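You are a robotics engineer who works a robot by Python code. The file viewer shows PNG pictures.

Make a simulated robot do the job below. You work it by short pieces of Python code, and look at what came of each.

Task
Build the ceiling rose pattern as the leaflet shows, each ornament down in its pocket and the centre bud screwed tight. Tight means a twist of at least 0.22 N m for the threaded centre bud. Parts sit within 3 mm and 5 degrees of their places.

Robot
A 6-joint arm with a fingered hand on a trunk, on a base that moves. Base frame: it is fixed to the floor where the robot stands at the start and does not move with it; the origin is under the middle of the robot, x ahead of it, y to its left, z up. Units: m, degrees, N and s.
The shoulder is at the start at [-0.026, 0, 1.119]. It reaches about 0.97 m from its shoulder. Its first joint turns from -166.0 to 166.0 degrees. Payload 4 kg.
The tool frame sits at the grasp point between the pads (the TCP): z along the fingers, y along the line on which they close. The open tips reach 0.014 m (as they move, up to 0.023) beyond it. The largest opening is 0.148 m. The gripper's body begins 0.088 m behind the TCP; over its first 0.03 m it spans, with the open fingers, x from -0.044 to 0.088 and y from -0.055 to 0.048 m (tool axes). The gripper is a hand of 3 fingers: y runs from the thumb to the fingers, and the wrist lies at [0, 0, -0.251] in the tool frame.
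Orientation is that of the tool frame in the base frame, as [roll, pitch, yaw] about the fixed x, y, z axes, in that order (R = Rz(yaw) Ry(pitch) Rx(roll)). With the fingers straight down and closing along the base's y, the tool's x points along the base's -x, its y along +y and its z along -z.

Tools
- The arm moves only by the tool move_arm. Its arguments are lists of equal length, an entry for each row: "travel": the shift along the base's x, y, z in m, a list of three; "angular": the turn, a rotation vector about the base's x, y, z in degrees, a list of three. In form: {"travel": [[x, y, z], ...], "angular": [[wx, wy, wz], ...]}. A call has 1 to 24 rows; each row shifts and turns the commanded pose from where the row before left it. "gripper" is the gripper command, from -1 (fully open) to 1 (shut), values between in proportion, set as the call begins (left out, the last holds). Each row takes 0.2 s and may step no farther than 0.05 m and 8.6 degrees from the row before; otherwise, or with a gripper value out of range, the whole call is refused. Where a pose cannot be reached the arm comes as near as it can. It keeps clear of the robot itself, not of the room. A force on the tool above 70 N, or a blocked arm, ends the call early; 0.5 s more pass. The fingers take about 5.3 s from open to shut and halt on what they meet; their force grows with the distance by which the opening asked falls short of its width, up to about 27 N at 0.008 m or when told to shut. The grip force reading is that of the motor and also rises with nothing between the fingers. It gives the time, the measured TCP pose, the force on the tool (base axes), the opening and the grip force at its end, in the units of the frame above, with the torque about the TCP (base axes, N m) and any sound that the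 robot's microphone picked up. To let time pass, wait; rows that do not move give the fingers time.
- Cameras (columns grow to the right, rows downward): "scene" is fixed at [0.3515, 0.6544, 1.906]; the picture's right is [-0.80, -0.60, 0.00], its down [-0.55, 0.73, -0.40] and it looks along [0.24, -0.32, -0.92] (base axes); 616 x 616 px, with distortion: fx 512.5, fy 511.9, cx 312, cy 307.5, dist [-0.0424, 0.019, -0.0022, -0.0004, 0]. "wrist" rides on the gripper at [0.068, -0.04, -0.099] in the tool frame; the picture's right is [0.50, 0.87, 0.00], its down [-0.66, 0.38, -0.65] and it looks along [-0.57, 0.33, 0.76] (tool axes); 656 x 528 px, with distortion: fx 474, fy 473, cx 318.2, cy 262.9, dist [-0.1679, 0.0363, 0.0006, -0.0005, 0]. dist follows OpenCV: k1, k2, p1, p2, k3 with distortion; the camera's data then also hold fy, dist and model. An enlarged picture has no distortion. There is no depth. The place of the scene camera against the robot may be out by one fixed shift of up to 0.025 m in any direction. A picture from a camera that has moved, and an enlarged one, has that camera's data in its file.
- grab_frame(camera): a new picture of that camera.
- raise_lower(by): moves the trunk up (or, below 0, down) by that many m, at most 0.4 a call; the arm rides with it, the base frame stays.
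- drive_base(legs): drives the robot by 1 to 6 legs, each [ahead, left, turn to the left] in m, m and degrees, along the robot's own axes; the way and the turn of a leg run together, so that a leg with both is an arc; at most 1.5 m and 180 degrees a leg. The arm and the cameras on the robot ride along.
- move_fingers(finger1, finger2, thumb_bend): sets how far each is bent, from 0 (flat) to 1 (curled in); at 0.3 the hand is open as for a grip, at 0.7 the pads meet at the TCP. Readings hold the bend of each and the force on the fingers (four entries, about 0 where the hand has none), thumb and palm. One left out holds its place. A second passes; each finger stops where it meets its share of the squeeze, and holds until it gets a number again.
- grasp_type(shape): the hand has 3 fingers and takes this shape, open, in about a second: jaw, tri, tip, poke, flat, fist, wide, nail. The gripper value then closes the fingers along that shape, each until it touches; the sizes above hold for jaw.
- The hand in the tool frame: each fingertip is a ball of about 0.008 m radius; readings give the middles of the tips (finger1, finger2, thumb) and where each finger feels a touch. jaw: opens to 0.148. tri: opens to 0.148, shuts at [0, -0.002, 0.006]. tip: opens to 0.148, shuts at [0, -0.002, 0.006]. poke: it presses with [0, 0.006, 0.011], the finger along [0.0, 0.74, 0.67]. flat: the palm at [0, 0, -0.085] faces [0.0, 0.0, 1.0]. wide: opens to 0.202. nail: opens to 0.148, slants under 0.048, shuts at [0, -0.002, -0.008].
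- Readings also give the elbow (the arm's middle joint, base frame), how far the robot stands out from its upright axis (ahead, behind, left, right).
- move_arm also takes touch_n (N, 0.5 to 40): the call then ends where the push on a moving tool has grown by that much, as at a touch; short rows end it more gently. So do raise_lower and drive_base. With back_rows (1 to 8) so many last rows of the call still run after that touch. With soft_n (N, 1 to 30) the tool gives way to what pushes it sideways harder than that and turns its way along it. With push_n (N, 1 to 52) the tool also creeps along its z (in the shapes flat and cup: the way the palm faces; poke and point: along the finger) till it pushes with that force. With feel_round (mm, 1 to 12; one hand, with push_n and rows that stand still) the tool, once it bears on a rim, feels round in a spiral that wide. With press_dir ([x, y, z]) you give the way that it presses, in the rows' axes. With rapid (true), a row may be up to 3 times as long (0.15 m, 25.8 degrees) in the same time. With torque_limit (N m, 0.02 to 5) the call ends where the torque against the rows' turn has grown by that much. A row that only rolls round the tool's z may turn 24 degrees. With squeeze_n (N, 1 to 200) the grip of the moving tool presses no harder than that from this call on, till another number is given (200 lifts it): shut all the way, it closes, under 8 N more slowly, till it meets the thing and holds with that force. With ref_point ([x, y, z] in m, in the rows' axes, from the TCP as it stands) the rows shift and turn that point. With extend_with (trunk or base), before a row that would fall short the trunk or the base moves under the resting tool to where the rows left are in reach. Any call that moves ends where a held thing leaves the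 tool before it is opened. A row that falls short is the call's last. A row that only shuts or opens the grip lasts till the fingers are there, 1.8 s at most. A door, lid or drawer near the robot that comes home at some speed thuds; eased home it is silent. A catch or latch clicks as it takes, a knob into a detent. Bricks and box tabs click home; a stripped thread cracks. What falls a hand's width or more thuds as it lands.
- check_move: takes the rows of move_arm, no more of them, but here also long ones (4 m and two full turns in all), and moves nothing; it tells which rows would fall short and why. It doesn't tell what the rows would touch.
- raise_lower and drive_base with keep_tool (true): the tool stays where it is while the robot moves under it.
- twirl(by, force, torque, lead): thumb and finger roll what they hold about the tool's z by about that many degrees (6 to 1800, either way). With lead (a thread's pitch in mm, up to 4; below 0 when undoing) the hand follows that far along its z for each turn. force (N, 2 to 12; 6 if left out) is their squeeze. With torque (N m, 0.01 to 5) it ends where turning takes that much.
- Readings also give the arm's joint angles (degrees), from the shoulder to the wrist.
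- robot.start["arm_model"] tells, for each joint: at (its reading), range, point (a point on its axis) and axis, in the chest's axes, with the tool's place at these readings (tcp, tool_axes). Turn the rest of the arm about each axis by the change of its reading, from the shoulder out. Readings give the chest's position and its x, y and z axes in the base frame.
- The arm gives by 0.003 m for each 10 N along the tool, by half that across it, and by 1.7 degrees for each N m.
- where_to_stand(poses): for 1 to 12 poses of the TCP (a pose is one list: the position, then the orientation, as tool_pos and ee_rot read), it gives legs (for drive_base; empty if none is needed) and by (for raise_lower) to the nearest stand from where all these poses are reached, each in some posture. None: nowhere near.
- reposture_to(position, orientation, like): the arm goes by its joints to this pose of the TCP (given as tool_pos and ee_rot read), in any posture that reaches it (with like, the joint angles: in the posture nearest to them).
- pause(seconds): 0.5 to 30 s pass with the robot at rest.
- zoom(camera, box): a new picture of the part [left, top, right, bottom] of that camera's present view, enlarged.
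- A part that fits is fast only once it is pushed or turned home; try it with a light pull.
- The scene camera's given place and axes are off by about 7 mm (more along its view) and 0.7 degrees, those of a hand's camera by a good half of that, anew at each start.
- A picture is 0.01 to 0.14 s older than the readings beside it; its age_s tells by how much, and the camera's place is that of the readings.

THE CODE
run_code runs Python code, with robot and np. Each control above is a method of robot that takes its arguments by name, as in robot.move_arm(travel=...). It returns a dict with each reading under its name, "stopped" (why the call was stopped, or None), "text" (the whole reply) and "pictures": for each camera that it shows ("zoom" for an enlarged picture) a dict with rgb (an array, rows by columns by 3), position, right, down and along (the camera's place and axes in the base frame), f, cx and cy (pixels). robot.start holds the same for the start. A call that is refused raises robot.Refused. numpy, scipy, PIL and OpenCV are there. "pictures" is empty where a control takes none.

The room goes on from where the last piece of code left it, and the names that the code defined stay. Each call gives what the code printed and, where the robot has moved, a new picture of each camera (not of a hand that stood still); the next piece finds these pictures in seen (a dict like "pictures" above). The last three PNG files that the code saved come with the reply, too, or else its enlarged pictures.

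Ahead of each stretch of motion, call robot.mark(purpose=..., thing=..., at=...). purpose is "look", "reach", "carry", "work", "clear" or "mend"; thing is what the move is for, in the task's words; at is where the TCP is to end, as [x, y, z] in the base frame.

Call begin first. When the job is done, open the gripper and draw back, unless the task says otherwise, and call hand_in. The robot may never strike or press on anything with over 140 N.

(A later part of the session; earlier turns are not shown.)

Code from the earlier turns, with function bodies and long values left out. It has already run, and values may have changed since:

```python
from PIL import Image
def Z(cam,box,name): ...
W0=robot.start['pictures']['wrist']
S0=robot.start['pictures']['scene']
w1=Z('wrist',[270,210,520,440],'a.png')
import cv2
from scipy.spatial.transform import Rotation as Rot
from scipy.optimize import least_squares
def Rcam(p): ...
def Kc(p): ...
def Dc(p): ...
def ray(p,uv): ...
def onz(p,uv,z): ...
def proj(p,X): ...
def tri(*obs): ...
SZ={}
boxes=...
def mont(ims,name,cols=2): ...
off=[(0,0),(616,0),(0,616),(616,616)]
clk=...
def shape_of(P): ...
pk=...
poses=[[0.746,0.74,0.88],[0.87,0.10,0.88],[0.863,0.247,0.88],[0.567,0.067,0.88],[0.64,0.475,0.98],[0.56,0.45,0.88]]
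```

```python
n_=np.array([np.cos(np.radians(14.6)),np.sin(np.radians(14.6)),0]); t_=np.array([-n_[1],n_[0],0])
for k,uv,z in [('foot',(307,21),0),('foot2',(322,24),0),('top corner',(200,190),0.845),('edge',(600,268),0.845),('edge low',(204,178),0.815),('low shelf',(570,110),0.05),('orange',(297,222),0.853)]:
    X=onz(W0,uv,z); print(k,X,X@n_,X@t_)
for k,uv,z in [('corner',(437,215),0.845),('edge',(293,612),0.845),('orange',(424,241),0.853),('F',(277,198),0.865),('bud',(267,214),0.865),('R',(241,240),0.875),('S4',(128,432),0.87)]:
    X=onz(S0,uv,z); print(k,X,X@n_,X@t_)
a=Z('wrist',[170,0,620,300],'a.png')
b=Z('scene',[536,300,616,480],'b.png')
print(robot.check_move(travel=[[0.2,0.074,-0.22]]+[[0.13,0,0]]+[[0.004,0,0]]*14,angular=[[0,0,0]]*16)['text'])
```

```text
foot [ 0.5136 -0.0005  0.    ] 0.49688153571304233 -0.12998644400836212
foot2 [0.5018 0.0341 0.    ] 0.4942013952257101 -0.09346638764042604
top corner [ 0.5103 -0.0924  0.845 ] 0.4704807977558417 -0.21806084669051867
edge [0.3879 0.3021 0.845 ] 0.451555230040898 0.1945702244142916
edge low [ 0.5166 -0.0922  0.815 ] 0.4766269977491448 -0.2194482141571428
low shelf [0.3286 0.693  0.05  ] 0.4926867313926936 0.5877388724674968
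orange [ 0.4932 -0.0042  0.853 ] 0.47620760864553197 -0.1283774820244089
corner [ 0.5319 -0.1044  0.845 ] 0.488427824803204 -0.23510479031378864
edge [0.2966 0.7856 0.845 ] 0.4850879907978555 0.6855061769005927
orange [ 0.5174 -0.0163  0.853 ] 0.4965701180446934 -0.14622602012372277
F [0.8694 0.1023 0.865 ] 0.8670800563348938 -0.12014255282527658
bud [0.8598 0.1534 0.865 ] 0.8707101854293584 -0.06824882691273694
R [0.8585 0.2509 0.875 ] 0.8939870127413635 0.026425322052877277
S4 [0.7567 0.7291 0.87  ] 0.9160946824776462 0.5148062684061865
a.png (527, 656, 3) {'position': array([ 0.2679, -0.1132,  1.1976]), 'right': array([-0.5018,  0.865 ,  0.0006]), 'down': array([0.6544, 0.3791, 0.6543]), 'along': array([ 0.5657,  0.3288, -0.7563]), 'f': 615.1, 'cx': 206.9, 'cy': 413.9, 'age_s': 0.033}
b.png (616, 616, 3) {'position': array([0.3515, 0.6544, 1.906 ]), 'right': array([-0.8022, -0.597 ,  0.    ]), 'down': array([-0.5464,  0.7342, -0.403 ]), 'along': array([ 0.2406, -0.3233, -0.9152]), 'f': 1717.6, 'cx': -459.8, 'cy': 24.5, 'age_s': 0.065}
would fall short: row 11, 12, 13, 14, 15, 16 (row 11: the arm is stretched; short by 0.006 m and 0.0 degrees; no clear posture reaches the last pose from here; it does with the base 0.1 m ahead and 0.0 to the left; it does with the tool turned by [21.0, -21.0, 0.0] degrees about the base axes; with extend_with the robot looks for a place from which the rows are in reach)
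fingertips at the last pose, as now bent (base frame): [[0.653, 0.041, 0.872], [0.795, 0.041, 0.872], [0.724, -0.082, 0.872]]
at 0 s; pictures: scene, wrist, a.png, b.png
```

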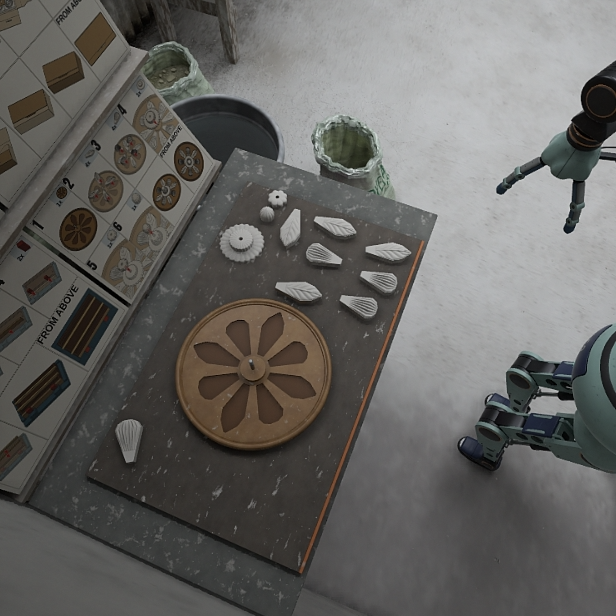

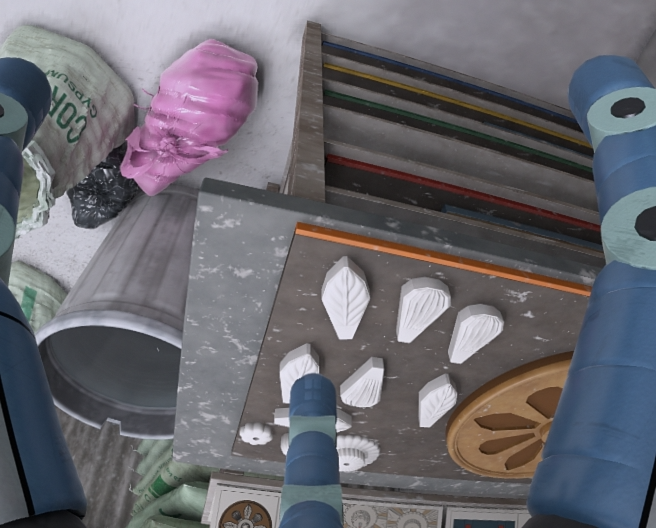

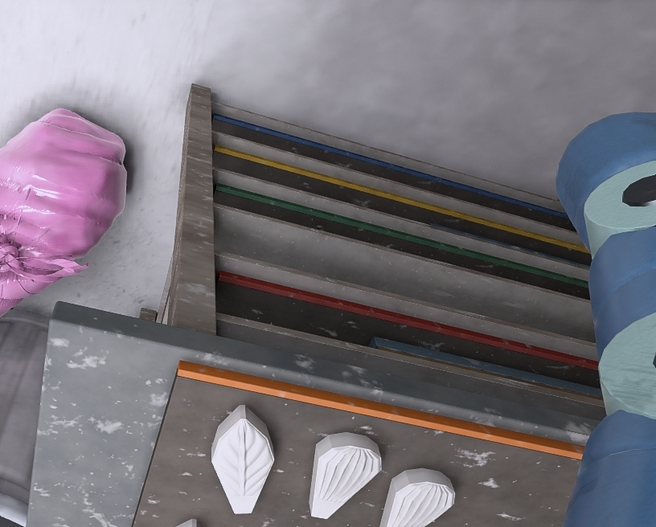

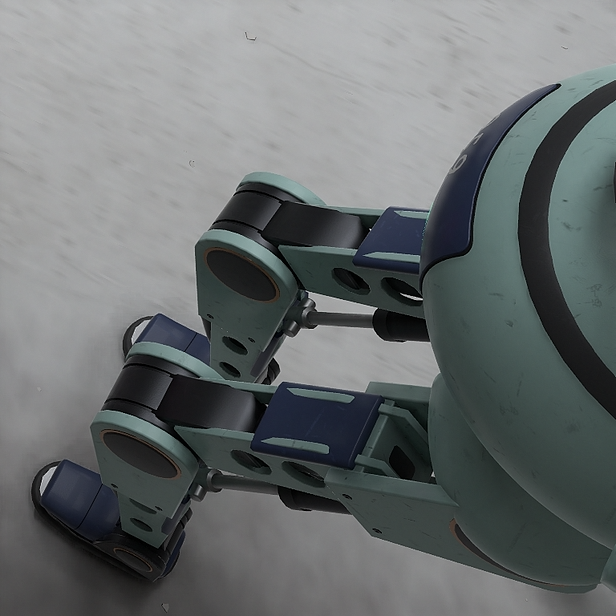

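```python
hz=Z('scene',[486,170,596,245],'a.png')
print(proj(hz,[[0.266,-0.033,1.0927],[0.4083,-0.032,1.092]]))
WZ0={}
for k,bx in {'a':[305,245,405,345],'b':[390,268,510,368],'c':[325,345,465,435],'d':[440,380,560,485],'e':[230,400,390,480]}.items():
    WZ0[k]=robot.zoom(camera='wrist',box=bx)['pictures']['zoom']
    print(WZ0[k]['rgb'].shape)
mont([WZ0[k]['rgb'][:527] for k in 'abde'],'b.png')
print(robot.grab_frame(camera='wrist').keys())
```

```text
a.png (616, 616, 3) {'position': array([0.3515, 0.6544, 1.906 ]), 'right': array([-0.8022, -0.597 ,  0.    ]), 'down': array([-0.5464,  0.7342, -0.403 ]), 'along': array([ 0.2406, -0.3233, -0.9152]), 'f': 2795.7, 'cx': -953.9, 'cy': 858.2, 'age_s': 0.065}
[[461.634  473.3907]
 [ 84.5702 268.1663]]
(527, 656, 3)
(527, 656, 3)
(527, 656, 3)
(527, 656, 3)
(527, 656, 3)
dict_keys(['stopped', 'text', 'taken', 'pictures'])
at 0 s; pictures: a.png, b.png
```

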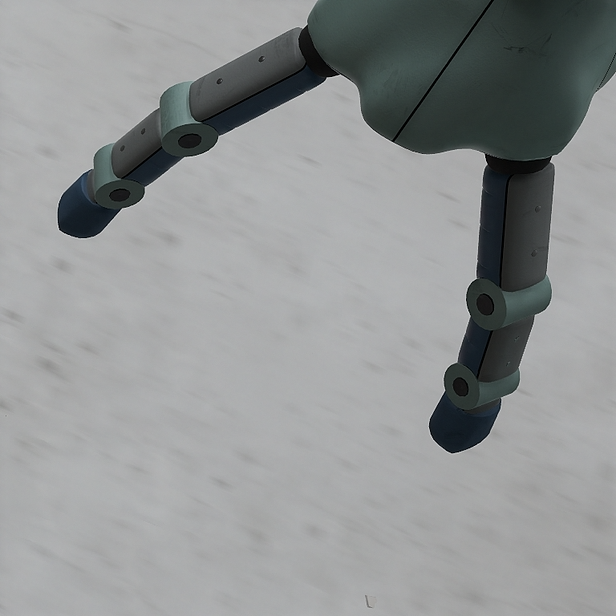

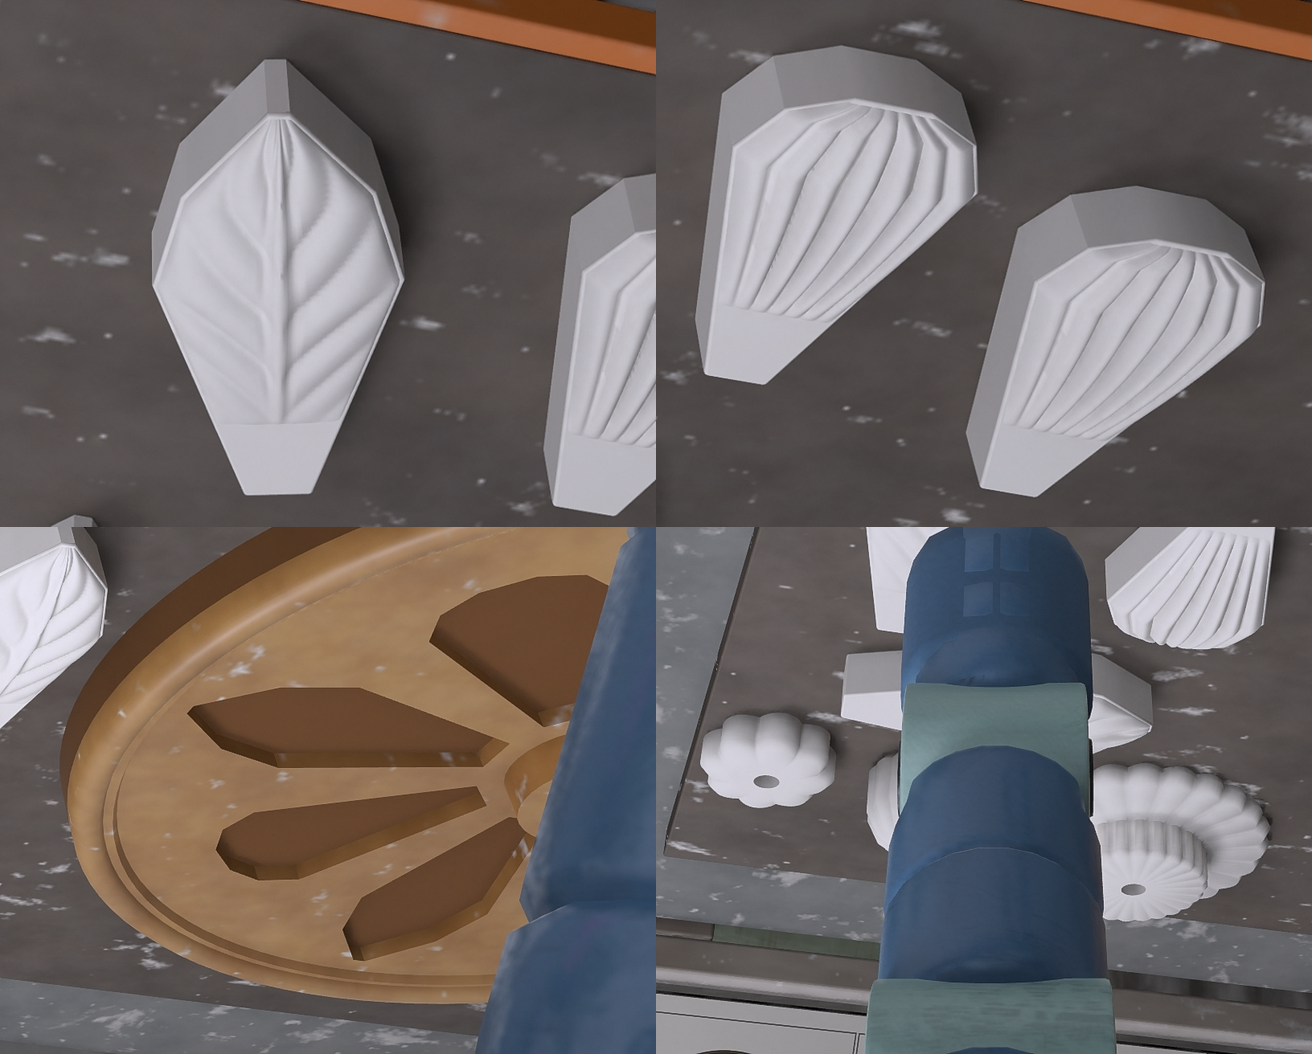

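```python
import copy
PAR={'sc':np.zeros(6),'wc':np.zeros(6),'zb':np.array([0.85]),'h':np.array([0.02]),'zp':np.array([0.87]),'pd':np.array([0.008]),
'shL':np.array([0,62,85.4,105.2,6.75,23.7,17.7,1.85])/1000,'shS':np.array([0,66,78.3,84,6.8,25.8,19.7,6.8])/1000,
'shPL':np.array([34,97.1,120.5,141.2,7.3,24.85,18.8,2.2])/1000,'shPS':np.array([34,101.2,113.9,120.4,7.3,26.7,20.6,7.65])/1000,
'plate':np.array([0.6369,0.4763,np.radians(14.5)])}
for k in clk:
    P=np.array([onz(SZ[k],uv,0.873)[:2] for uv in clk[k]]); s=shape_of(P); PAR[k]=np.array([*s[0],np.radians(s[1])])
PRI={'sc':(np.zeros(6),np.array([.016,.016,.016,.009,.009,.009])),'wc':(np.zeros(6),np.array([.003,.003,.004,.005,.005,.005])),
'shL':(PAR['shL'].copy(),np.array([1e-6]+[.003]*7)),'shS':(PAR['shS'].copy(),np.array([1e-6]+[.003]*7))}
PK={'PLb':0,'PSc':45,'PLc':90,'PSd':135,'PLd':180,'PSa':225,'PLa':270,'PSb':315}
def Rz(a): c,s=np.cos(a),np.sin(a); return np.array([[c,-s,0],[s,c,0],[0,0,1.]])
def loc(sh):
    V=np.zeros((8,3)); V[0::2,0]=sh[:4];V[1::2,0]=sh[:4];V[0::2,1]=sh[4:];V[1::2,1]=-sh[4:]; return V
RING=[1,3,5,7,6,4,2,0]
def verts(name,P):
    # 0..7 top, 8..15 bottom
    if name in PK:
        V=loc(P['sh'+name[:2]])@Rz(P['plate'][2]+np.radians(PK[name])).T+[*P['plate'][:2],P['zp'][0]]
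        return np.vstack([V,V-[0,0,P['pd'][0]]])
    if name.startswith('pt'): return P[name][None]
    V=loc(P['sh'+name[0]]); V=np.vstack([V+[0,0,P['h'][0]],V]); q=P[name]
    if len(q)==3: return V@Rz(q[2]).T+[q[0],q[1],P['zb'][0]]
    return V@Rot.from_euler('xyz',q[3:]).as_matrix().T+q[:3]
def tag(p,cam,vid=None):
    p=dict(p);p['cam']=cam;p['vid']=vid;p['R0']=Rcam(p);return p
def camRT(p,P):
    R=p['R0'];o=np.array(p['position'],float)
    if p['cam']=='scene': c=P['sc']; return R@Rot.from_rotvec(c[3:]).as_matrix(),o+c[:3]
    c=P['wc']+P.get('v%s'%p['vid'],0); return R@Rot.from_rotvec(c[3:]).as_matrix(),o+R@c[:3]
def cor(p,P=None):
    R,o=camRT(p,P or PAR);q=dict(p);q['position']=o;q['right'],q['down'],q['along']=R.T;return q
def nrm(p,uv): return cv2.undistortPointsIter(np.array(uv,float).reshape(-1,1,2),Kc(p),Dc(p),None,None,(3,50,1e-9))[:,0]
# obs: dict(p,name,kind,idx,xy(normalised),sig(rad))
def ptobs(p,name,idx,uv,sig=0.0005): return dict(p=p,name=name,kind='pt',idx=np.array(idx),xy=nrm(p,uv),sig=sig)
def resid(ob,P):
    R,o=camRT(ob['p'],P);Vc=(verts(ob['name'],P)-o)@R
    if ob['kind']=='pt':
        X=Vc[ob['idx']];return ((X[:,:2]/X[:,2:]-ob['xy'])/ob['sig']).ravel()
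    l=np.cross(Vc[ob['idx'][:,0]],Vc[ob['idx'][:,1]]);l/=np.linalg.norm(l[:,:2],axis=1)[:,None]
    return ((l[:,:2]*ob['xy']).sum(1)+l[:,2])/ob['sig']
def solve(obs,keys,P=None,verbose=True):
    P=P or PAR; sz=[len(P[k]) for k in keys]; ix=np.cumsum([0]+sz)
    def un(x):
        Q=dict(P)
        for i,k in enumerate(keys):Q[k]=x[ix[i]:ix[i+1]]
        return Q
    def f(x):
        Q=un(x); r=np.concatenate([resid(o,Q) for o in obs]); r=np.sign(r)*np.sqrt(4*np.log1p(r*r/4))
        return np.concatenate([r]+[(Q[k]-PRI[k][0])/PRI[k][1] for k in keys if k in PRI])
    s=least_squares(f,np.concatenate([P[k] for k in keys]),x_scale=1e-3,method='lm' ,max_nfev=4000)
    Q=un(s.x); sd=np.sqrt(np.abs(np.diag(np.linalg.pinv(s.jac.T@s.jac,rcond=1e-14))))
    for i,k in enumerate(keys):
        P[k]=Q[k].copy()
        if verbose: print(k,P[k],'+-',sd[ix[i]:ix[i+1]])
    if verbose: print('rms',np.sqrt(np.mean(s.fun**2)),len(s.fun))
    return s
for k in SZ: SZ[k]=tag(SZ[k],'scene')
for k in WZ0: WZ0[k]=tag(WZ0[k],'wrist',0)
S0=tag(S0,'scene');W0=tag(W0,'wrist',0);hz=tag(hz,'scene');w1=tag(w1,'wrist',0)
OB=[ptobs(SZ[k],k,range(8),clk[k]) for k in clk]
OB+=[ptobs(SZ[im],k,range(8),np.array(pts)-off[o]) for k,(im,o,pts) in pk.items()]
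OB+=[ptobs(WZ0['a'],'L1',[0,1,2,3,4,5,6,7,14,15,12,13],[(245,495),(312,493),(153,284),(405,279),(183,197),(374,191),(268,114),(289,114),(264,60),(286,60),(182,143),(370,137)])]
OB+=[ptobs(WZ0['b'],'S1',[0,1,2,4,6,10,12,14],np.array([(704,374),(766,384),(733,147),(781,109),(852,100),(722,93),(772,56),(840,46)])-[656,0])]
OB+=[ptobs(WZ0['b'],'S2',[0,1,2,4,6,10,12,14],np.array([(980,488),(1036,497),(1034,282),(1088,247),(1156,240),(1017,229),(1071,195),(1136,186)])-[656,0])]
OB+=[ptobs(WZ0['d'],'PLa',[0,1,2,3,4,5,6],np.array([(486,767),(510,743),(277,767),(361,688),(222,748),(284,687),(187,713)])-[0,527])]
OB+=[ptobs(WZ0['d'],'PSb',[0,1,2,4,6,7],np.array([(487,804),(477,786),(301,877),(258,880),(226,869),(216,849)])-[0,527])]
PAR['ptF']=np.array([.87,.1,.87]);PAR['ptR']=np.array([.86,.25,.88])
OBP=[ptobs(WZ0['e'],'ptF',[0],[(766-656,781.5-527)]),ptobs(SZ['F'],'ptF',[0],[(948-616,173.5)]),ptobs(WZ0['e'],'ptR',[0],[(1133-656,889.5-527)]),ptobs(SZ['R'],'ptR',[0],[(298,270)])]
PAR['ptf1']=np.array([0.266,-0.033,1.0927]);PAR['ptf2']=np.array([0.4083,-0.032,1.092])
OBP+=[ptobs(hz,'ptf1',[0],[(456,426)],.002),ptobs(hz,'ptf2',[0],[(83,213)],.002)]
ORN=list(clk)
KEYS=['sc','wc','zb','h','zp','shL','shS','shPL','shPS','plate','ptF','ptR']+ORN
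s=solve(OB+OBP,KEYS)
zt=PAR['zb'][0]-0.009
for k,uv,z in [('corner',(437,215),zt),('edge',(293,612),zt),('F',(277,198),zt+.03),('S4',(128,432),zt+.03),('toeL',(459,444),0.03),('toeR',(484,402),0.03),('kneeL',(476,424),0.38)]:
    X=onz(cor(S0),uv,z); print(k,X,X@n_,X@t_)
print(tri((cor(S0),(437,215)),(cor(W0),(200,190))))
```

```text
sc [-0.0106  0.0114 -0.0083 -0.0043  0.0021 -0.0105] +- [0.0041 0.0066 0.0074 0.0026 0.0031 0.0039]
wc [ 0.0003 -0.0003  0.0001 -0.0025 -0.002   0.0018] +- [0.0022 0.0025 0.002  0.0019 0.0031 0.0033]
zb [0.851] +- [0.0037]
h [0.015] +- [0.0002]
zp [0.8676] +- [0.0037]
shL [0.     0.0621 0.0851 0.1049 0.0068 0.0239 0.0177 0.0019] +- [0.     0.0006 0.0008 0.001  0.0002 0.0003 0.0002 0.0001]
shS [0.     0.066  0.0782 0.0838 0.0069 0.0256 0.0196 0.0074] +- [0.     0.0006 0.0007 0.0008 0.0001 0.0003 0.0002 0.0002]
shPL [0.0337 0.0964 0.1194 0.14   0.0072 0.0247 0.0187 0.0022] +- [0.0004 0.0009 0.0011 0.0013 0.0002 0.0003 0.0002 0.0002]
shPS [0.0337 0.1002 0.1129 0.1193 0.0072 0.0265 0.0204 0.0076] +- [0.0004 0.0009 0.001  0.0011 0.0002 0.0003 0.0003 0.0002]
plate [0.6179 0.4913 0.2638] +- [0.0037 0.0051 0.0043]
ptF [0.8515 0.121  0.8646] +- [0.005  0.0034 0.0038]
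ptR [0.8417 0.2677 0.8728] +- [0.005  0.004  0.0037]
L1 [ 0.5971  0.1116 -2.5806] +- [0.0028 0.0027 0.0046]
L2 [ 0.7417  0.1162 -2.8782] +- [0.004  0.0031 0.0074]
L3 [0.7901 0.1206 1.9561] +- [0.0045 0.0033 0.0068]
L4 [ 0.7043  0.3088 -2.7448] +- [0.004  0.0039 0.0069]
S1 [ 0.5699  0.1698 -2.8595] +- [0.0027 0.0029 0.0051]
S2 [ 0.571   0.2468 -2.8714] +- [0.0029 0.0033 0.0052]
S3 [0.6228 0.1725 0.2664] +- [0.0031 0.0031 0.0078]
S4 [ 0.6907  0.7829 -0.7258] +- [0.005  0.0075 0.0068]
rms 0.5425352391774173 378
corner [ 0.519  -0.0871  0.842 ] 0.48024710491543676 -0.21506513693483972
edge [0.2773 0.7956 0.842 ] 0.46885059939778373 0.7000307394308155
F [0.8464 0.128  0.872 ] 0.8513149874870959 -0.08951879141349867
S4 [0.7326 0.7427 0.872 ] 0.8961651277347896 0.5340719633391088
toeL [0.0791 0.118  0.03  ] 0.10627718277982659 0.09428889084610251
toeR [ 0.0835 -0.0703  0.03  ] 0.06308073615983614 -0.08904442731961547
kneeL [0.1177 0.1399 0.38  ] 0.1491543129691901 0.1057347827540407
(array([ 0.5197, -0.0923,  0.8338]), [0.0008, 0.0008])
at 0 s; pictures: none, as the robot has not moved
```

```python
hd=np.radians(15.2); n_=np.array([np.cos(hd),np.sin(hd),0]); t_=np.array([-n_[1],n_[0],0])
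goal=0.29*n_+0.26*t_
tcp_end=goal+0.3366*n_-0.074*t_+[0,0,1.098]
robot.mark(purpose='reach',thing='leaf ornaments at the bench',at=tcp_end.round(3).tolist())
r=robot.drive_base(legs=[[0.184,0.287,15.2]]); print(r['text'])
xy=np.array([*r['robot x, y, heading'][:2],0]); print(xy@n_,xy@t_)
ch=np.array(r['chest position']); print(ch@n_+0.056,ch@t_)
```

```text
clock: 3.4
tool_pos: [0.4867, 0.3203, 1.0981]
ee_rot: [180.0, 0.0, -164.8]
wrist_force: [-0.3, 0.0, -0.2]
torque: [0.0, 0.0, -0.04]
gripper_width: 0.148
gripper_force: 0.0
shape: jaw
bend: [0.3, 0.3, 0.3]
finger forces: [0.0, 0.1, 0.1, 0.0, 0.0, 0.1]
fingertips: [[0.0706, 0.041, 0.0056], [-0.0717, 0.042, 0.0063], [0.0007, -0.082, 0.0057]]
joint angles: [12.6, -5.3, 0.0, 118.0, 2.0, 59.5, -103.5]
elbow: [0.1702, 0.3099, 1.4931]
trunk travel left (down, up): [-0.269, 0.047]
robot x, y, heading: [0.1414, 0.3038, 14.9]
stands out: [0.421, 0.282, 0.349, 0.26]
chest position: [0.0876, 0.2899, 1.1225]
chest axes: [[0.9564, 0.2575, -0.1381], [-0.26, 0.9656, -0.0002], [0.1333, 0.0361, 0.9904]]
0.21610640478947954 0.25609846116086993
0.21654408780376114 0.2567905096985833
at 3 s; pictures: scene, wrist
```

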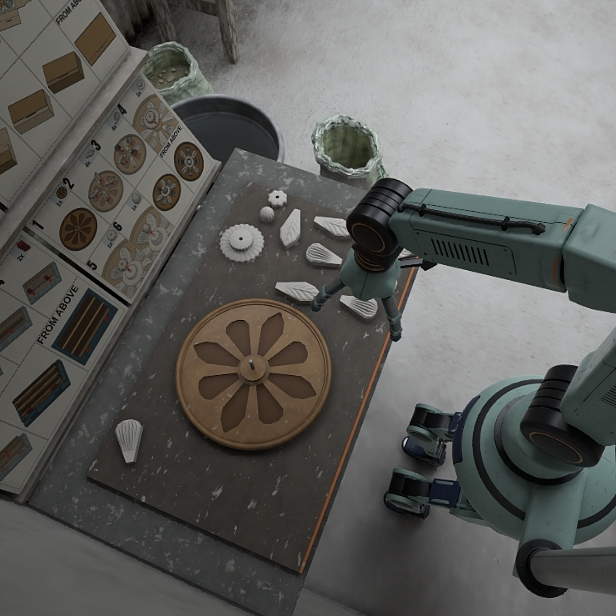

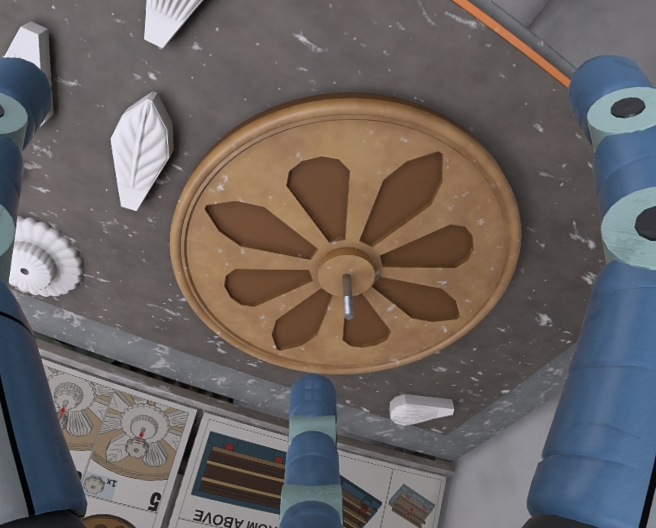

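```python
from scipy.ndimage import map_coordinates, gaussian_filter
VID=[0]
def newview():
    VID[0]+=1;k='v%d'%VID[0];PAR[k]=np.zeros(6);PRI[k]=(np.zeros(6),np.array([.0004]*3+[.001]*3));return VID[0]
PAR['v0']=np.zeros(6);PRI['v0']=(np.zeros(6),np.array([.0007]*3+[.001]*3))
def grab(cam,vid=None): return tag(robot.grab_frame(camera=cam)['pictures'][cam],cam,vid)
def zoomat(full,X,m=12,minw=None):
    uv=proj(cor(full),X);H,W=full['rgb'].shape[:2]
    lo=uv.min(0)-m;hi=uv.max(0)+m
    if minw:
        c=(lo+hi)/2;hw=np.maximum((hi-lo)/2,minw/2);lo=c-hw;hi=c+hw
    bx=[int(max(0,lo[0])),int(max(0,lo[1])),int(min(W,hi[0])),int(min(H,hi[1]))]
    if bx[2]-bx[0]<16 or bx[3]-bx[1]<16: return None
    return tag(robot.zoom(camera=full['cam'],box=bx)['pictures']['zoom'],full['cam'],full['vid'])
def model_edges(name,P,o):
    V=verts(name,P);E=[];up=V[0]-V[8];up/=np.linalg.norm(up);fr=[]
    for i in range(8):
        a,b=RING[i],RING[(i+1)%8];nn=np.cross(V[b]-V[a],up);nn/=np.linalg.norm(nn)
        d=o-V[a];f=nn@d/np.linalg.norm(d);fr.append((f,nn))
        if name in PK: E.append((a,b,nn))
        elif abs(f)>0.03: E.append((a+8,b+8,nn) if f>0 else (a,b,nn))
    if name not in PK:
        for i in range(8):
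            if fr[i][0]*fr[i-1][0]<0 and min(abs(fr[i][0]),abs(fr[i-1][0]))>0.03: E.append((RING[i],RING[i]+8,fr[i][1]+fr[i-1][1]))
    return V,E
def edgeobs(p,name,win_mm=1.5,P=None,step=0.005,sig=None):
    P=P or PAR;c=cor(p,P);V,E=model_edges(name,P,c['position'])
    if 'sm' not in p: p['sm']=gaussian_filter(p['rgb'].astype(np.float32),(0.8,0.8,0))
    im=p['sm'];H,W=im.shape[:2];dist=np.linalg.norm(V.mean(0)-c['position']);win=max(3,win_mm/1000*p['f']/dist)
    ts=np.arange(-win-3,win+3.01,0.5);idx=[];uvs=[]
    for a,b,nn in E:
        L=np.linalg.norm(V[b]-V[a]);N=max(1,int(round(L/step)))
        for s_ in (np.arange(N)+.5)/N*0.84+0.08:
            X=V[a]+(V[b]-V[a])*s_
            if (X-c['position'])@c['along']<0.6*np.linalg.norm(X-c['position']): continue
            u=proj(c,[X,X+(V[b]-V[a])*0.01,X+nn*0.001]);tg=u[1]-u[0];tg/=np.linalg.norm(tg);nv=np.array([-tg[1],tg[0]])
            if nv@(u[2]-u[0])<0:nv=-nv
            Q=u[0]+ts[:,None]*nv
            if Q.min()<1 or Q[:,0].max()>W-2 or Q[:,1].max()>H-2: continue
            C=np.array([map_coordinates(im[...,k],[Q[:,1],Q[:,0]],order=1) for k in range(3)]).T
            if name in PK: g=np.gradient(C[:,1])
            else: g=-np.gradient(C[:,2]*1.3-0.3*C[:,0])
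            j=6+np.argmax(g[6:-6])
            if g[j]<1.5 or g[j]<g[j-1] or g[j]<g[j+1]: continue
            ci,co=C[j-5],C[j+5]
            if name in PK:
                if not(co[0]>1.25*co[2] and ci[0]>1.25*ci[2]): continue
            else:
                if ci[2]>ci[0]*1.13 or ci[1]>ci[0]*1.08 or co[2]>co[0]*1.15+3 or co[1]>co[0]*1.12+2: continue
            d=0.5*(g[j-1]-g[j+1])/(g[j-1]-2*g[j]+g[j+1]-1e-9)
            uvs.append(u[0]+(ts[j]+0.5*d)*nv);idx.append((a,b))
    if not uvs: return None
    return dict(p=p,name=name,kind='e',idx=np.array(idx),xy=nrm(p,uvs),uv=np.array(uvs),sig=sig or (0.00025/dist if p['cam']=='scene' else max(0.0003/dist,0.0008)))
def overlay(p,names,obs=(),P=None):
    P=P or PAR;im=np.ascontiguousarray(p['rgb']).copy();c=cor(p,P)
    for nme in names:
        u=proj(c,verts(nme,P))
        cv2.polylines(im,[np.int32(u[RING]*16)],True,(0,255,0),1,cv2.LINE_AA,4)
        if nme not in PK: cv2.polylines(im,[np.int32(u[np.array(RING)+8]*16)],True,(0,200,255),1,cv2.LINE_AA,4)
    for o in obs:
        if o and o['p'] is p and 'uv' in o:
            for q in o['uv']: cv2.circle(im,tuple(np.int32(q*16)),28,(255,0,0),-1,cv2.LINE_AA,4)
    return im
v=newview();W1=grab('wrist',v)
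allpk=np.vstack([verts(k,PAR) for k in PK])
W1p=zoomat(W1,allpk);W1l=zoomat(W1,verts('L4',PAR));W1s=zoomat(W1,verts('S4',PAR),minw=100)
W1c=zoomat(W1,[[*PAR['plate'][:2],0.89]],minw=100);W1r=zoomat(W1,[PAR['ptR']],minw=110)
mont([overlay(W1p,PK),overlay(W1l,['L4']),overlay(W1s,['S4']),W1c['rgb']],'a.png')
Image.fromarray(W1r['rgb']).save('b.png')
R1=r
```

```text
at 3 s; pictures: a.png, b.png
```

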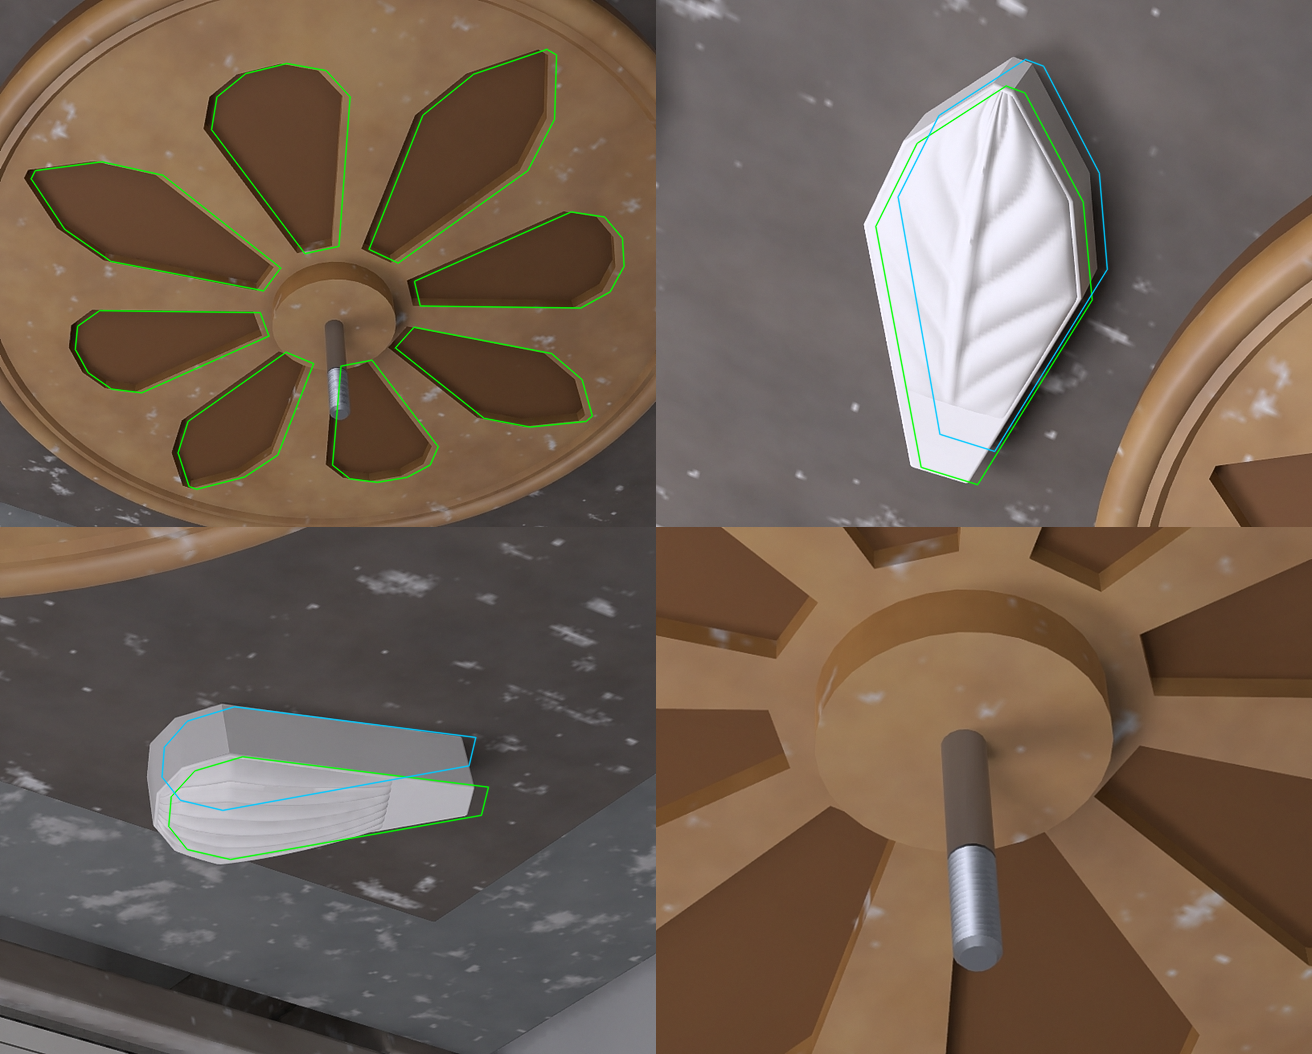

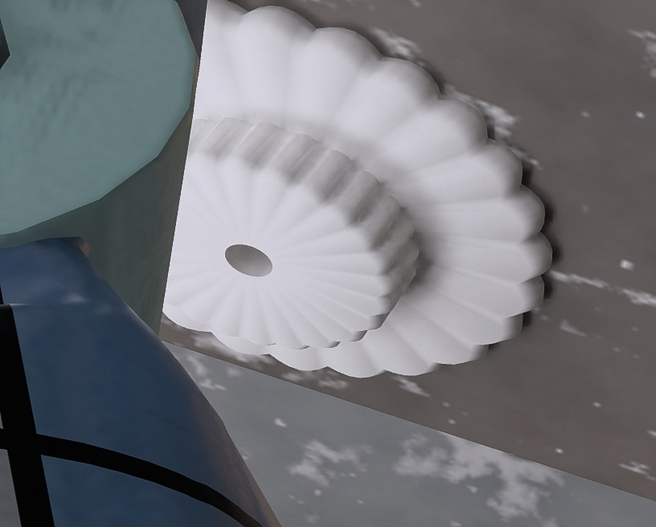

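```python
import time
PAR['ptT']=np.array([.618,.491,.93])
OBP+=[ptobs(W1r,'ptR',[0],[(248.5,260.5)],.0003),ptobs(W1c,'ptT',[0],[(978-656,958.5-527)],.0003),ptobs(SZ['PC'],'ptT',[0],[(293.5,849-616)],.0002)]
VIEWS=[(SZ[k],[k]) for k in ORN]+[(SZ['P1'],['PLa','PSa']),(SZ['P2'],['PLb','PSb']),(SZ['P3'],['PLc','PSc']),(SZ['P4'],['PLd','PSd'])]
VIEWS+=[(WZ0['a'],['L1']),(WZ0['b'],['S1','S2']),(WZ0['c'],['S3','L4']),(WZ0['d'],['PLa','PSb','PLb'])]
new=[(W1p,list(PK)),(W1l,['L4']),(W1s,['S4'])]
def collect(views,win,step=0.008): return [o for p,ns in views for n in ns for o in [edgeobs(p,n,win,step=step)] if o]
t0=time.time()
EO=collect(VIEWS,1.2)+collect(new,4.5)
s=solve(EO+OBP,['sc','wc','zb','zp','plate','ptF','ptR','ptT']+ORN,verbose=False);print(time.time()-t0)
VIEWS+=new
EO=collect(VIEWS,1.0)
KEYS=['sc','wc','zb','h','zp','shL','shS','shPL','shPS','plate','ptF','ptR','ptT']+ORN
s=solve(EO+OBP,KEYS+['v0','v1']);print(time.time()-t0)
mont([overlay(W1p,PK,EO),overlay(W1l,['L4'],EO),overlay(W1s,['S4'],EO),overlay(WZ0['c'],['S3','L4'],EO)],'a.png')
mont([overlay(SZ['L1'],['L1'],EO),overlay(SZ['P1'],PK,EO)],'b.png')
```

```text
1.6469464302062988
sc [-0.0057  0.0114 -0.0108 -0.0043  0.0062 -0.0077] +- [0.0021 0.0023 0.0027 0.001  0.0014 0.002 ]
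wc [ 0.0011 -0.0001  0.0002 -0.0019 -0.0034  0.0035] +- [0.0019 0.0024 0.0016 0.0009 0.0016 0.0018]
zb [0.8516] +- [0.0027]
h [0.0152] +- [0.0001]
zp [0.8679] +- [0.0027]
shL [0.     0.0619 0.0849 0.1048 0.0069 0.0239 0.0179 0.0019] +- [0.     0.0003 0.0004 0.0003 0.0001 0.0001 0.0002 0.0002]
shS [0.     0.0658 0.078  0.0839 0.0069 0.0259 0.0199 0.0079] +- [0.     0.0003 0.0003 0.0002 0.0001 0.0001 0.0002 0.0004]
shPL [0.0336 0.0961 0.1193 0.1396 0.0074 0.0245 0.0184 0.0022] +- [0.0001 0.0003 0.0004 0.0004 0.0001 0.0001 0.0002 0.0002]
shPS [0.0336 0.1001 0.1124 0.1186 0.0073 0.0265 0.0203 0.0081] +- [0.0001 0.0003 0.0004 0.0003 0.0001 0.0001 0.0002 0.0003]
plate [0.6193 0.4891 0.2608] +- [0.0019 0.0023 0.0022]
ptF [0.8502 0.119  0.8654] +- [0.0021 0.0027 0.0028]
ptR [0.8411 0.2655 0.8733] +- [0.0021 0.0026 0.0027]
ptT [0.619  0.4891 0.9297] +- [0.0019 0.0023 0.0026]
L1 [ 0.597   0.1104 -2.5842] +- [0.0016 0.0024 0.0029]
L2 [ 0.7409  0.1147 -2.8815] +- [0.0018 0.0026 0.0032]
L3 [0.7892 0.1188 1.952 ] +- [0.0019 0.0026 0.0035]
L4 [ 0.7043  0.3072 -2.7445] +- [0.0018 0.0024 0.0027]
S1 [ 0.5701  0.1685 -2.8733] +- [0.0015 0.0023 0.0035]
S2 [ 0.5713  0.2455 -2.8817] +- [0.0016 0.0023 0.0036]
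S3 [0.6225 0.1712 0.26  ] +- [0.0016 0.0024 0.0036]
S4 [ 0.6926  0.7795 -0.7386] +- [0.0024 0.0026 0.0034]
v0 [-0.0001  0.0002 -0.0001  0.0002 -0.001   0.0005] +- [0.0007 0.0006 0.0006 0.0008 0.0008 0.0008]
v1 [ 0.0001 -0.0001  0.     -0.0003  0.0009 -0.0004] +- [0.0004 0.0004 0.0004 0.0008 0.0008 0.0008]
rms 0.2981728295111937 1088
2.9789223670959473
at 3 s; pictures: a.png, b.png
```

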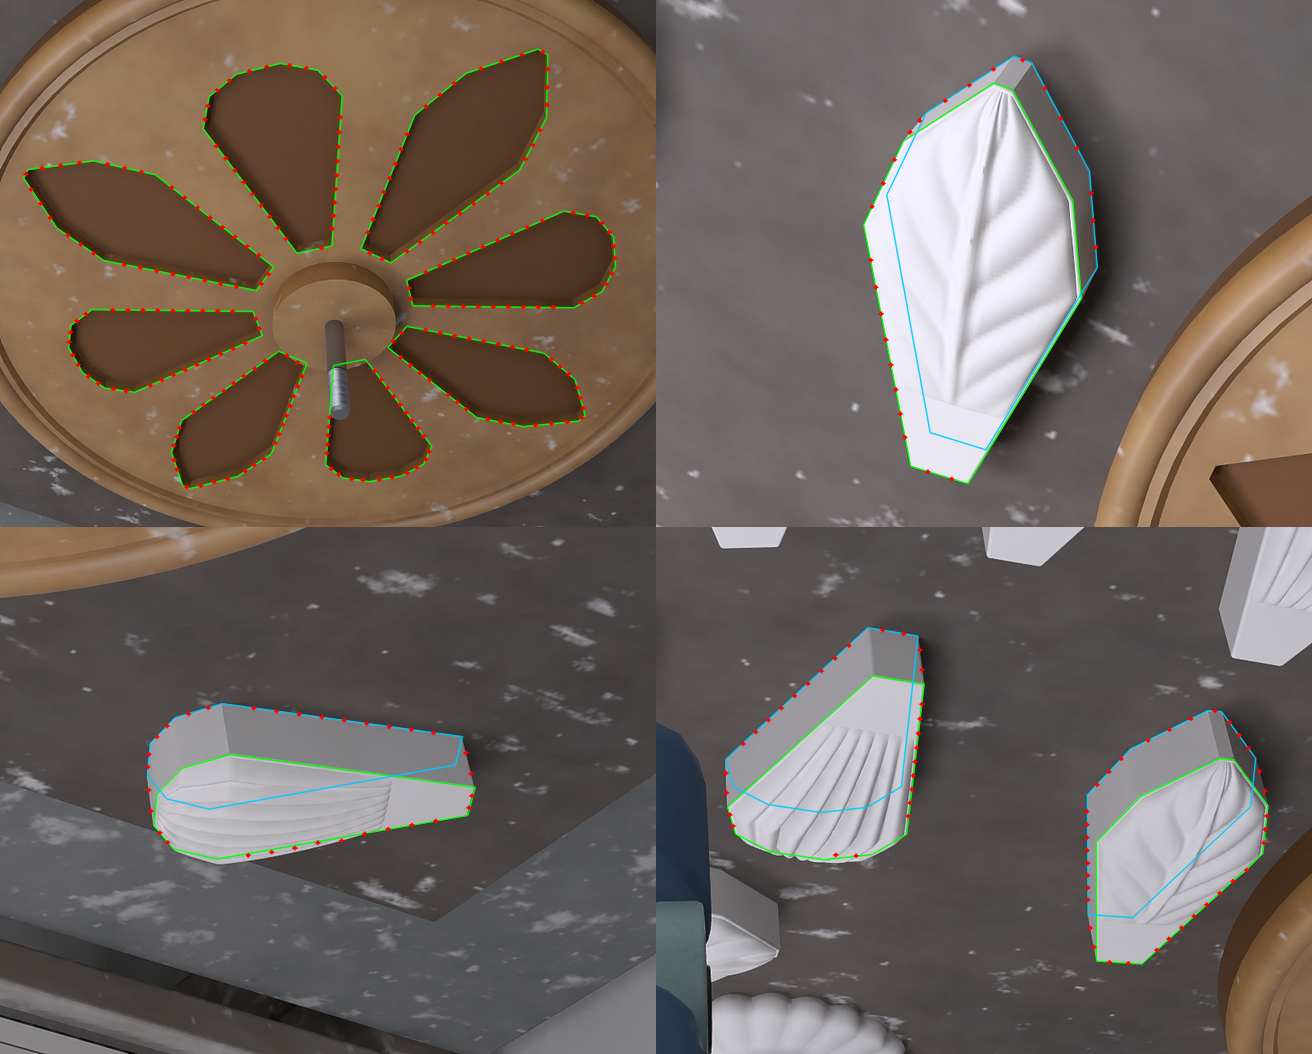

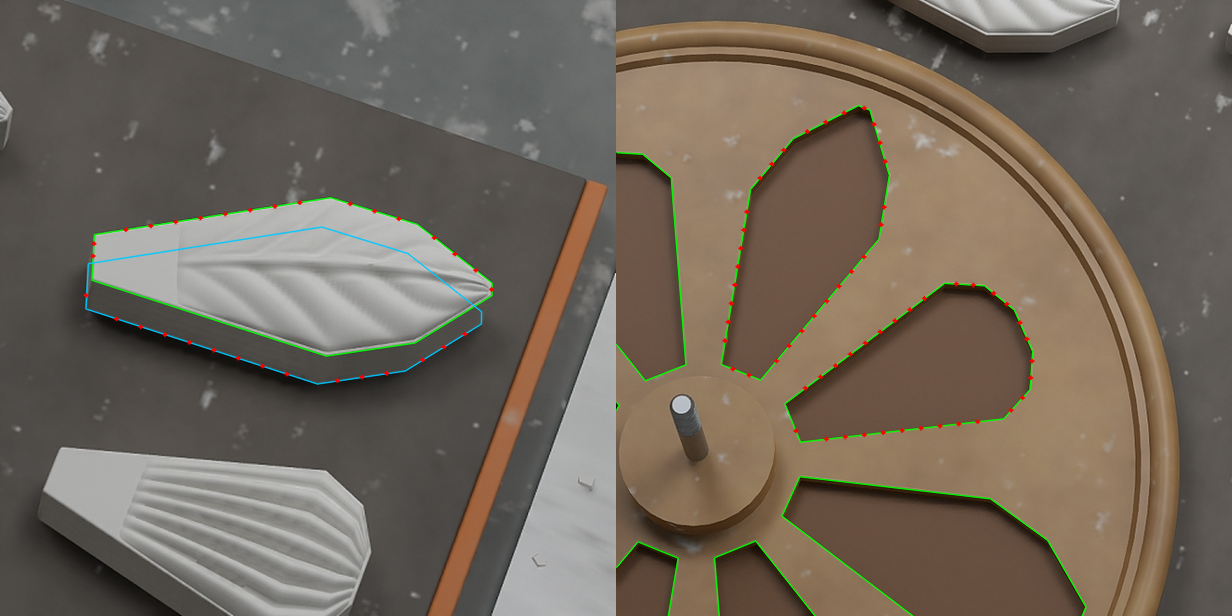

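```python
def zat(p,uv,xy):
    o,d=ray(cor(p),uv);s=((np.array(xy)-o[:2])@d[:2])/(d[:2]@d[:2]);return o+s*d
pc=PAR['plate'][:2]
X=onz(cor(W1c),(776-656,657-527),PAR['zp'][0]);print('pocket floor',zat(W1c,(776-656,640-527),X[:2]))
X=onz(cor(W1c),(962-656,589-527),PAR['zp'][0]);print('boss r',np.linalg.norm(X[:2]-pc),'boss top',zat(W1c,(964-656,632-527),X[:2]))
d=cor(W1c)['position'][:2]-pc;d/=np.linalg.norm(d);print('thread start',zat(W1c,(971-656,846-527),pc+d*0.004))
r=robot.drive_base(legs=[[0.074,0.003,0]]); print(r['text'])
ch=np.array(r['chest position']); print(ch@n_+0.056,ch@t_)
```

```text
pocket floor [0.6349 0.4586 0.8633]
boss r 0.0257733006345588 boss top [0.6016 0.4704 0.8794]
thread start [0.6165 0.4862 0.9083]
clock: 6.2
tool_pos: [0.5036, 0.3256, 1.0982]
ee_rot: [180.0, 0.0, -164.8]
wrist_force: [-0.5, 0.3, 0.2]
torque: [0.02, -0.01, 0.02]
gripper_width: 0.148
gripper_force: 0.1
shape: jaw
bend: [0.3, 0.3, 0.3]
finger forces: [0.0, 0.0, 0.0, 0.0, 0.1, 0.1]
fingertips: [[0.0706, 0.041, 0.0056], [-0.0717, 0.042, 0.0063], [0.0007, -0.082, 0.0057]]
joint angles: [12.6, -5.3, 0.0, 118.0, 2.0, 59.5, -103.5]
elbow: [0.1867, 0.3153, 1.4911]
trunk travel left (down, up): [-0.269, 0.047]
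robot x, y, heading: [0.1621, 0.309, 14.8]
stands out: [0.42, 0.282, 0.349, 0.26]
chest position: [0.1039, 0.294, 1.124]
chest axes: [[0.9564, 0.2576, -0.138], [-0.26, 0.9656, 0.0], [0.1332, 0.0359, 0.9904]]
stops so far: 1
stopped in leg 1: the robot was blocked (the scanner: something stands in the base's way); the commanded pose is now the measured one
0.23334883229608738 0.2564733937140737
at 6 s; pictures: scene, wrist
```

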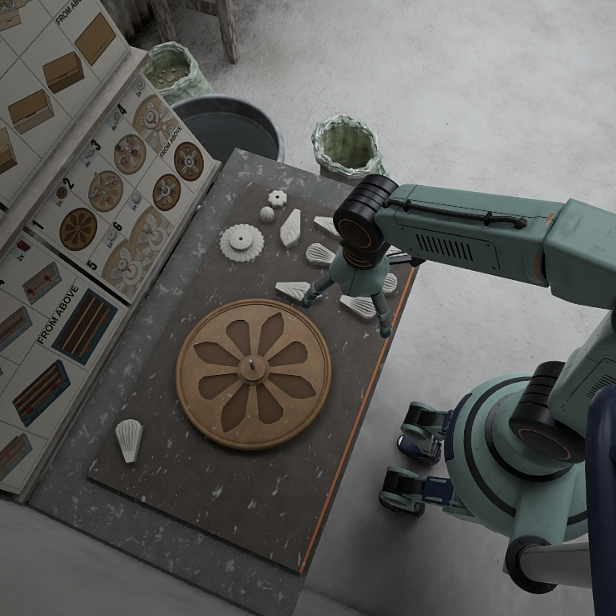

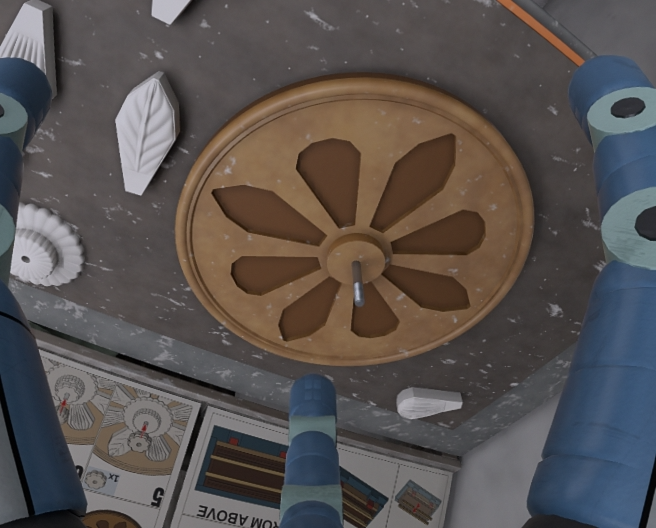

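```python
from scipy.spatial.transform import Slerp
from scipy.interpolate import splprep, splev, BSpline
PAR['pd'][0]=0.0045
ST=r
def Rtool(psi): return Rot.from_euler('xyz',[180,0,180+psi],degrees=True)
def cur():
    return np.array(ST['tool_pos']),Rot.from_euler('xyz',ST['ee_rot'],degrees=True)
def curpsi():
    p,R=cur();sh=np.array(ST['chest position'])+0.03*np.array(ST['chest axes'][0]);az=np.degrees(np.arctan2(*(p-sh)[1::-1]))
    est=az-90.9-ST['joint angles'][6];ps=ST['ee_rot'][2]-180
    return ps+360*round((est-ps)/360)
def brief(r):
    print(' | '.join('%s %s'%(k,r[k]) for k in ['clock','tool_pos','ee_rot','wrist_force','torque','gripper_width','gripper_force','finger forces','fingertips','joint angles','stopped'] if k in r))
    known=('clock','tool_pos','ee_rot','wrist_force','torque','gripper_','shape','bend','finger forces','fingertips','joint angles','elbow','trunk travel','robot x','stands out','chest','stops so far')
    for l in r['text'].split('\n'):
        if not l.startswith(known): print('   >',l)
def mv(quiet=False,**k):
    global ST
    for a in('travel','angular'): k[a]=np.round(np.array(k[a],float),6).tolist()
    ST=robot.move_arm(**k)
    if not quiet or ST['stopped']: brief(ST)
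    return ST
def plan(ctrl,psi=None,tilt=None,vmax=0.042,wmax=8.0,rs=(0,1),nmin=2):
    # smooth B-spline through control polygon, eased speed
    p0,R0=cur();C=np.array([p0]+list(ctrl),float);k=min(2,len(C)-1)
    kn=np.r_[[0]*k,np.linspace(0,1,len(C)-k+1),[1]*k];D=BSpline(kn,C,k)(np.linspace(0,1,600))
    s=np.r_[0,np.cumsum(np.linalg.norm(np.diff(D,axis=0),axis=1))];L=max(s[-1],1e-9);sn=s/L if s[-1]>1e-6 else np.linspace(0,1,600)
    ps0=curpsi();psi=ps0 if psi is None else psi
    e0=(R0*Rtool(ps0).inv()).as_rotvec();e1=np.zeros(3) if tilt is None else np.array(tilt)
    for n in range(nmin,49):
        t=(np.arange(n)+.5)/n;v=np.minimum(1,np.minimum(t,1-t)/0.2+0.05);u=np.r_[0,np.cumsum(v)]/v.sum()
        Pn=np.array([np.interp(u,sn,D[:,i]) for i in range(3)]).T
        w=np.clip((u-rs[0])/(rs[1]-rs[0]),0,1)
        Rs=[Rot.from_rotvec(e0+(e1-e0)*a)*Rtool(ps0+(psi-ps0)*a) for a in w]
        T=np.diff(Pn,axis=0);A=np.array([np.degrees((Rs[i+1]*Rs[i].inv()).as_rotvec()) for i in range(n)])
        if np.linalg.norm(T,axis=1).max()<=vmax and np.linalg.norm(A,axis=1).max()<=wmax: break
    return T,A,Pn
def go(ctrl,psi=None,tilt=None,vmax=0.042,wmax=8.0,rs=(0,1),nmin=2,check=True,**k):
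    T,A,Pn=plan(ctrl,psi,tilt,vmax,wmax,rs,nmin)
    if check and len(T)<=24:
        tx=robot.check_move(travel=T.tolist(),angular=A.tolist())['text']
        if 'would fall short' in tx: print(tx); raise Exception('short')
    for i in range(0,len(T),24):
        r=mv(travel=T[i:i+24],angular=A[i:i+24],**k)
        if r['stopped']: break
    return r
def gval(w): return float(1-2*w/0.148)
FANG={'f1':150,'f2':30,'th':-90}
def grasp_geo(kind):
    sh=PAR['sh'+kind];m=(sh[5]-sh[4])/sh[1];b=0.008*np.hypot(1,m);ut=sh[3]+0.008
    rr=(sh[4]+b+m*ut)/(0.866+1.5*m);return ut-rr,rr
def polyd(P2,q): return -cv2.pointPolygonTest(np.float32(P2*1000),(float(q[0]*1000),float(q[1]*1000)),True)/1000
bud0=onz(cor(SZ['F']),(843-616,368),PAR['zb'][0]+0.006);print('bud',bud0)
rounds={'R':(PAR['ptR'][:2],0.054),'F':(PAR['ptF'][:2],0.024),'B':(bud0[:2],0.018)}
def gcentre(nm):
    cu,rr=grasp_geo(nm[0]);q=PAR[nm];return q[:2]+cu*np.array([np.cos(q[2]),np.sin(q[2])])
for nm in ORN:
    cu,rr=grasp_geo(nm[0]);c=gcentre(nm);out=[]
    for a in (0,120,240):
        f=c+(rr+0.008)*np.array([np.cos(PAR[nm][2]+np.radians(a)),np.sin(PAR[nm][2]+np.radians(a))])
        ds=[(polyd(verts(o,PAR)[RING,:2],f)-0.008,o) for o in ORN if o!=nm]+[(np.linalg.norm(f-cc)-r_-0.008,o) for o,(cc,r_) in rounds.items()]
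        out.append((round(min(ds)[0]*1000),min(ds)[1]))
    print(nm,round(cu,4),round(rr,4),c,np.degrees(PAR[nm][2]).round(1),out)
c=gcentre('L4');psi=np.degrees(PAR['L4'][2])-150+360
T,A,Pn=plan([[*c,1.02],[*c,0.93]],psi);print(len(T),psi,curpsi());print(robot.check_move(travel=T.tolist(),angular=A.tolist())['text'])
```

```text
bud [0.8394 0.1727 0.8576]
L1 0.0767 0.0362 [0.532  0.0699] -148.1 [(74, 'S1'), (70, 'L2'), (11, 'S1')]
L2 0.0767 0.0362 [0.6668 0.095 ] -165.1 [(23, 'L1'), (91, 'L3'), (18, 'S3')]
L3 0.0767 0.0362 [0.7607 0.19  ] 111.8 [(41, 'R'), (26, 'L2'), (11, 'B')]
L4 0.0767 0.0362 [0.6336 0.2775] -157.2 [(17, 'S2'), (31, 'S3'), (90, 'S2')]
S1 0.0597 0.0321 [0.5124 0.1527] -164.6 [(62, 'S2'), (15, 'L1'), (7, 'S2')]
S2 0.0597 0.0321 [0.5136 0.2302] -165.1 [(42, 'S1'), (18, 'S1'), (75, 'L4')]
S3 0.0597 0.0321 [0.6803 0.1865] 14.9 [(15, 'L3'), (37, 'L4'), (18, 'L2')]
S4 0.0597 0.0321 [0.7367 0.7393] -42.3 [(391, 'R'), (459, 'L4'), (406, 'L4')]
7 52.7530307593164 15.199999999999989
every row is in reach
fingertips at the last pose, as now bent (base frame): [[0.558, 0.246, 0.924], [0.644, 0.359, 0.924], [0.699, 0.228, 0.924]]
at 6 s; pictures: scene, wrist
```

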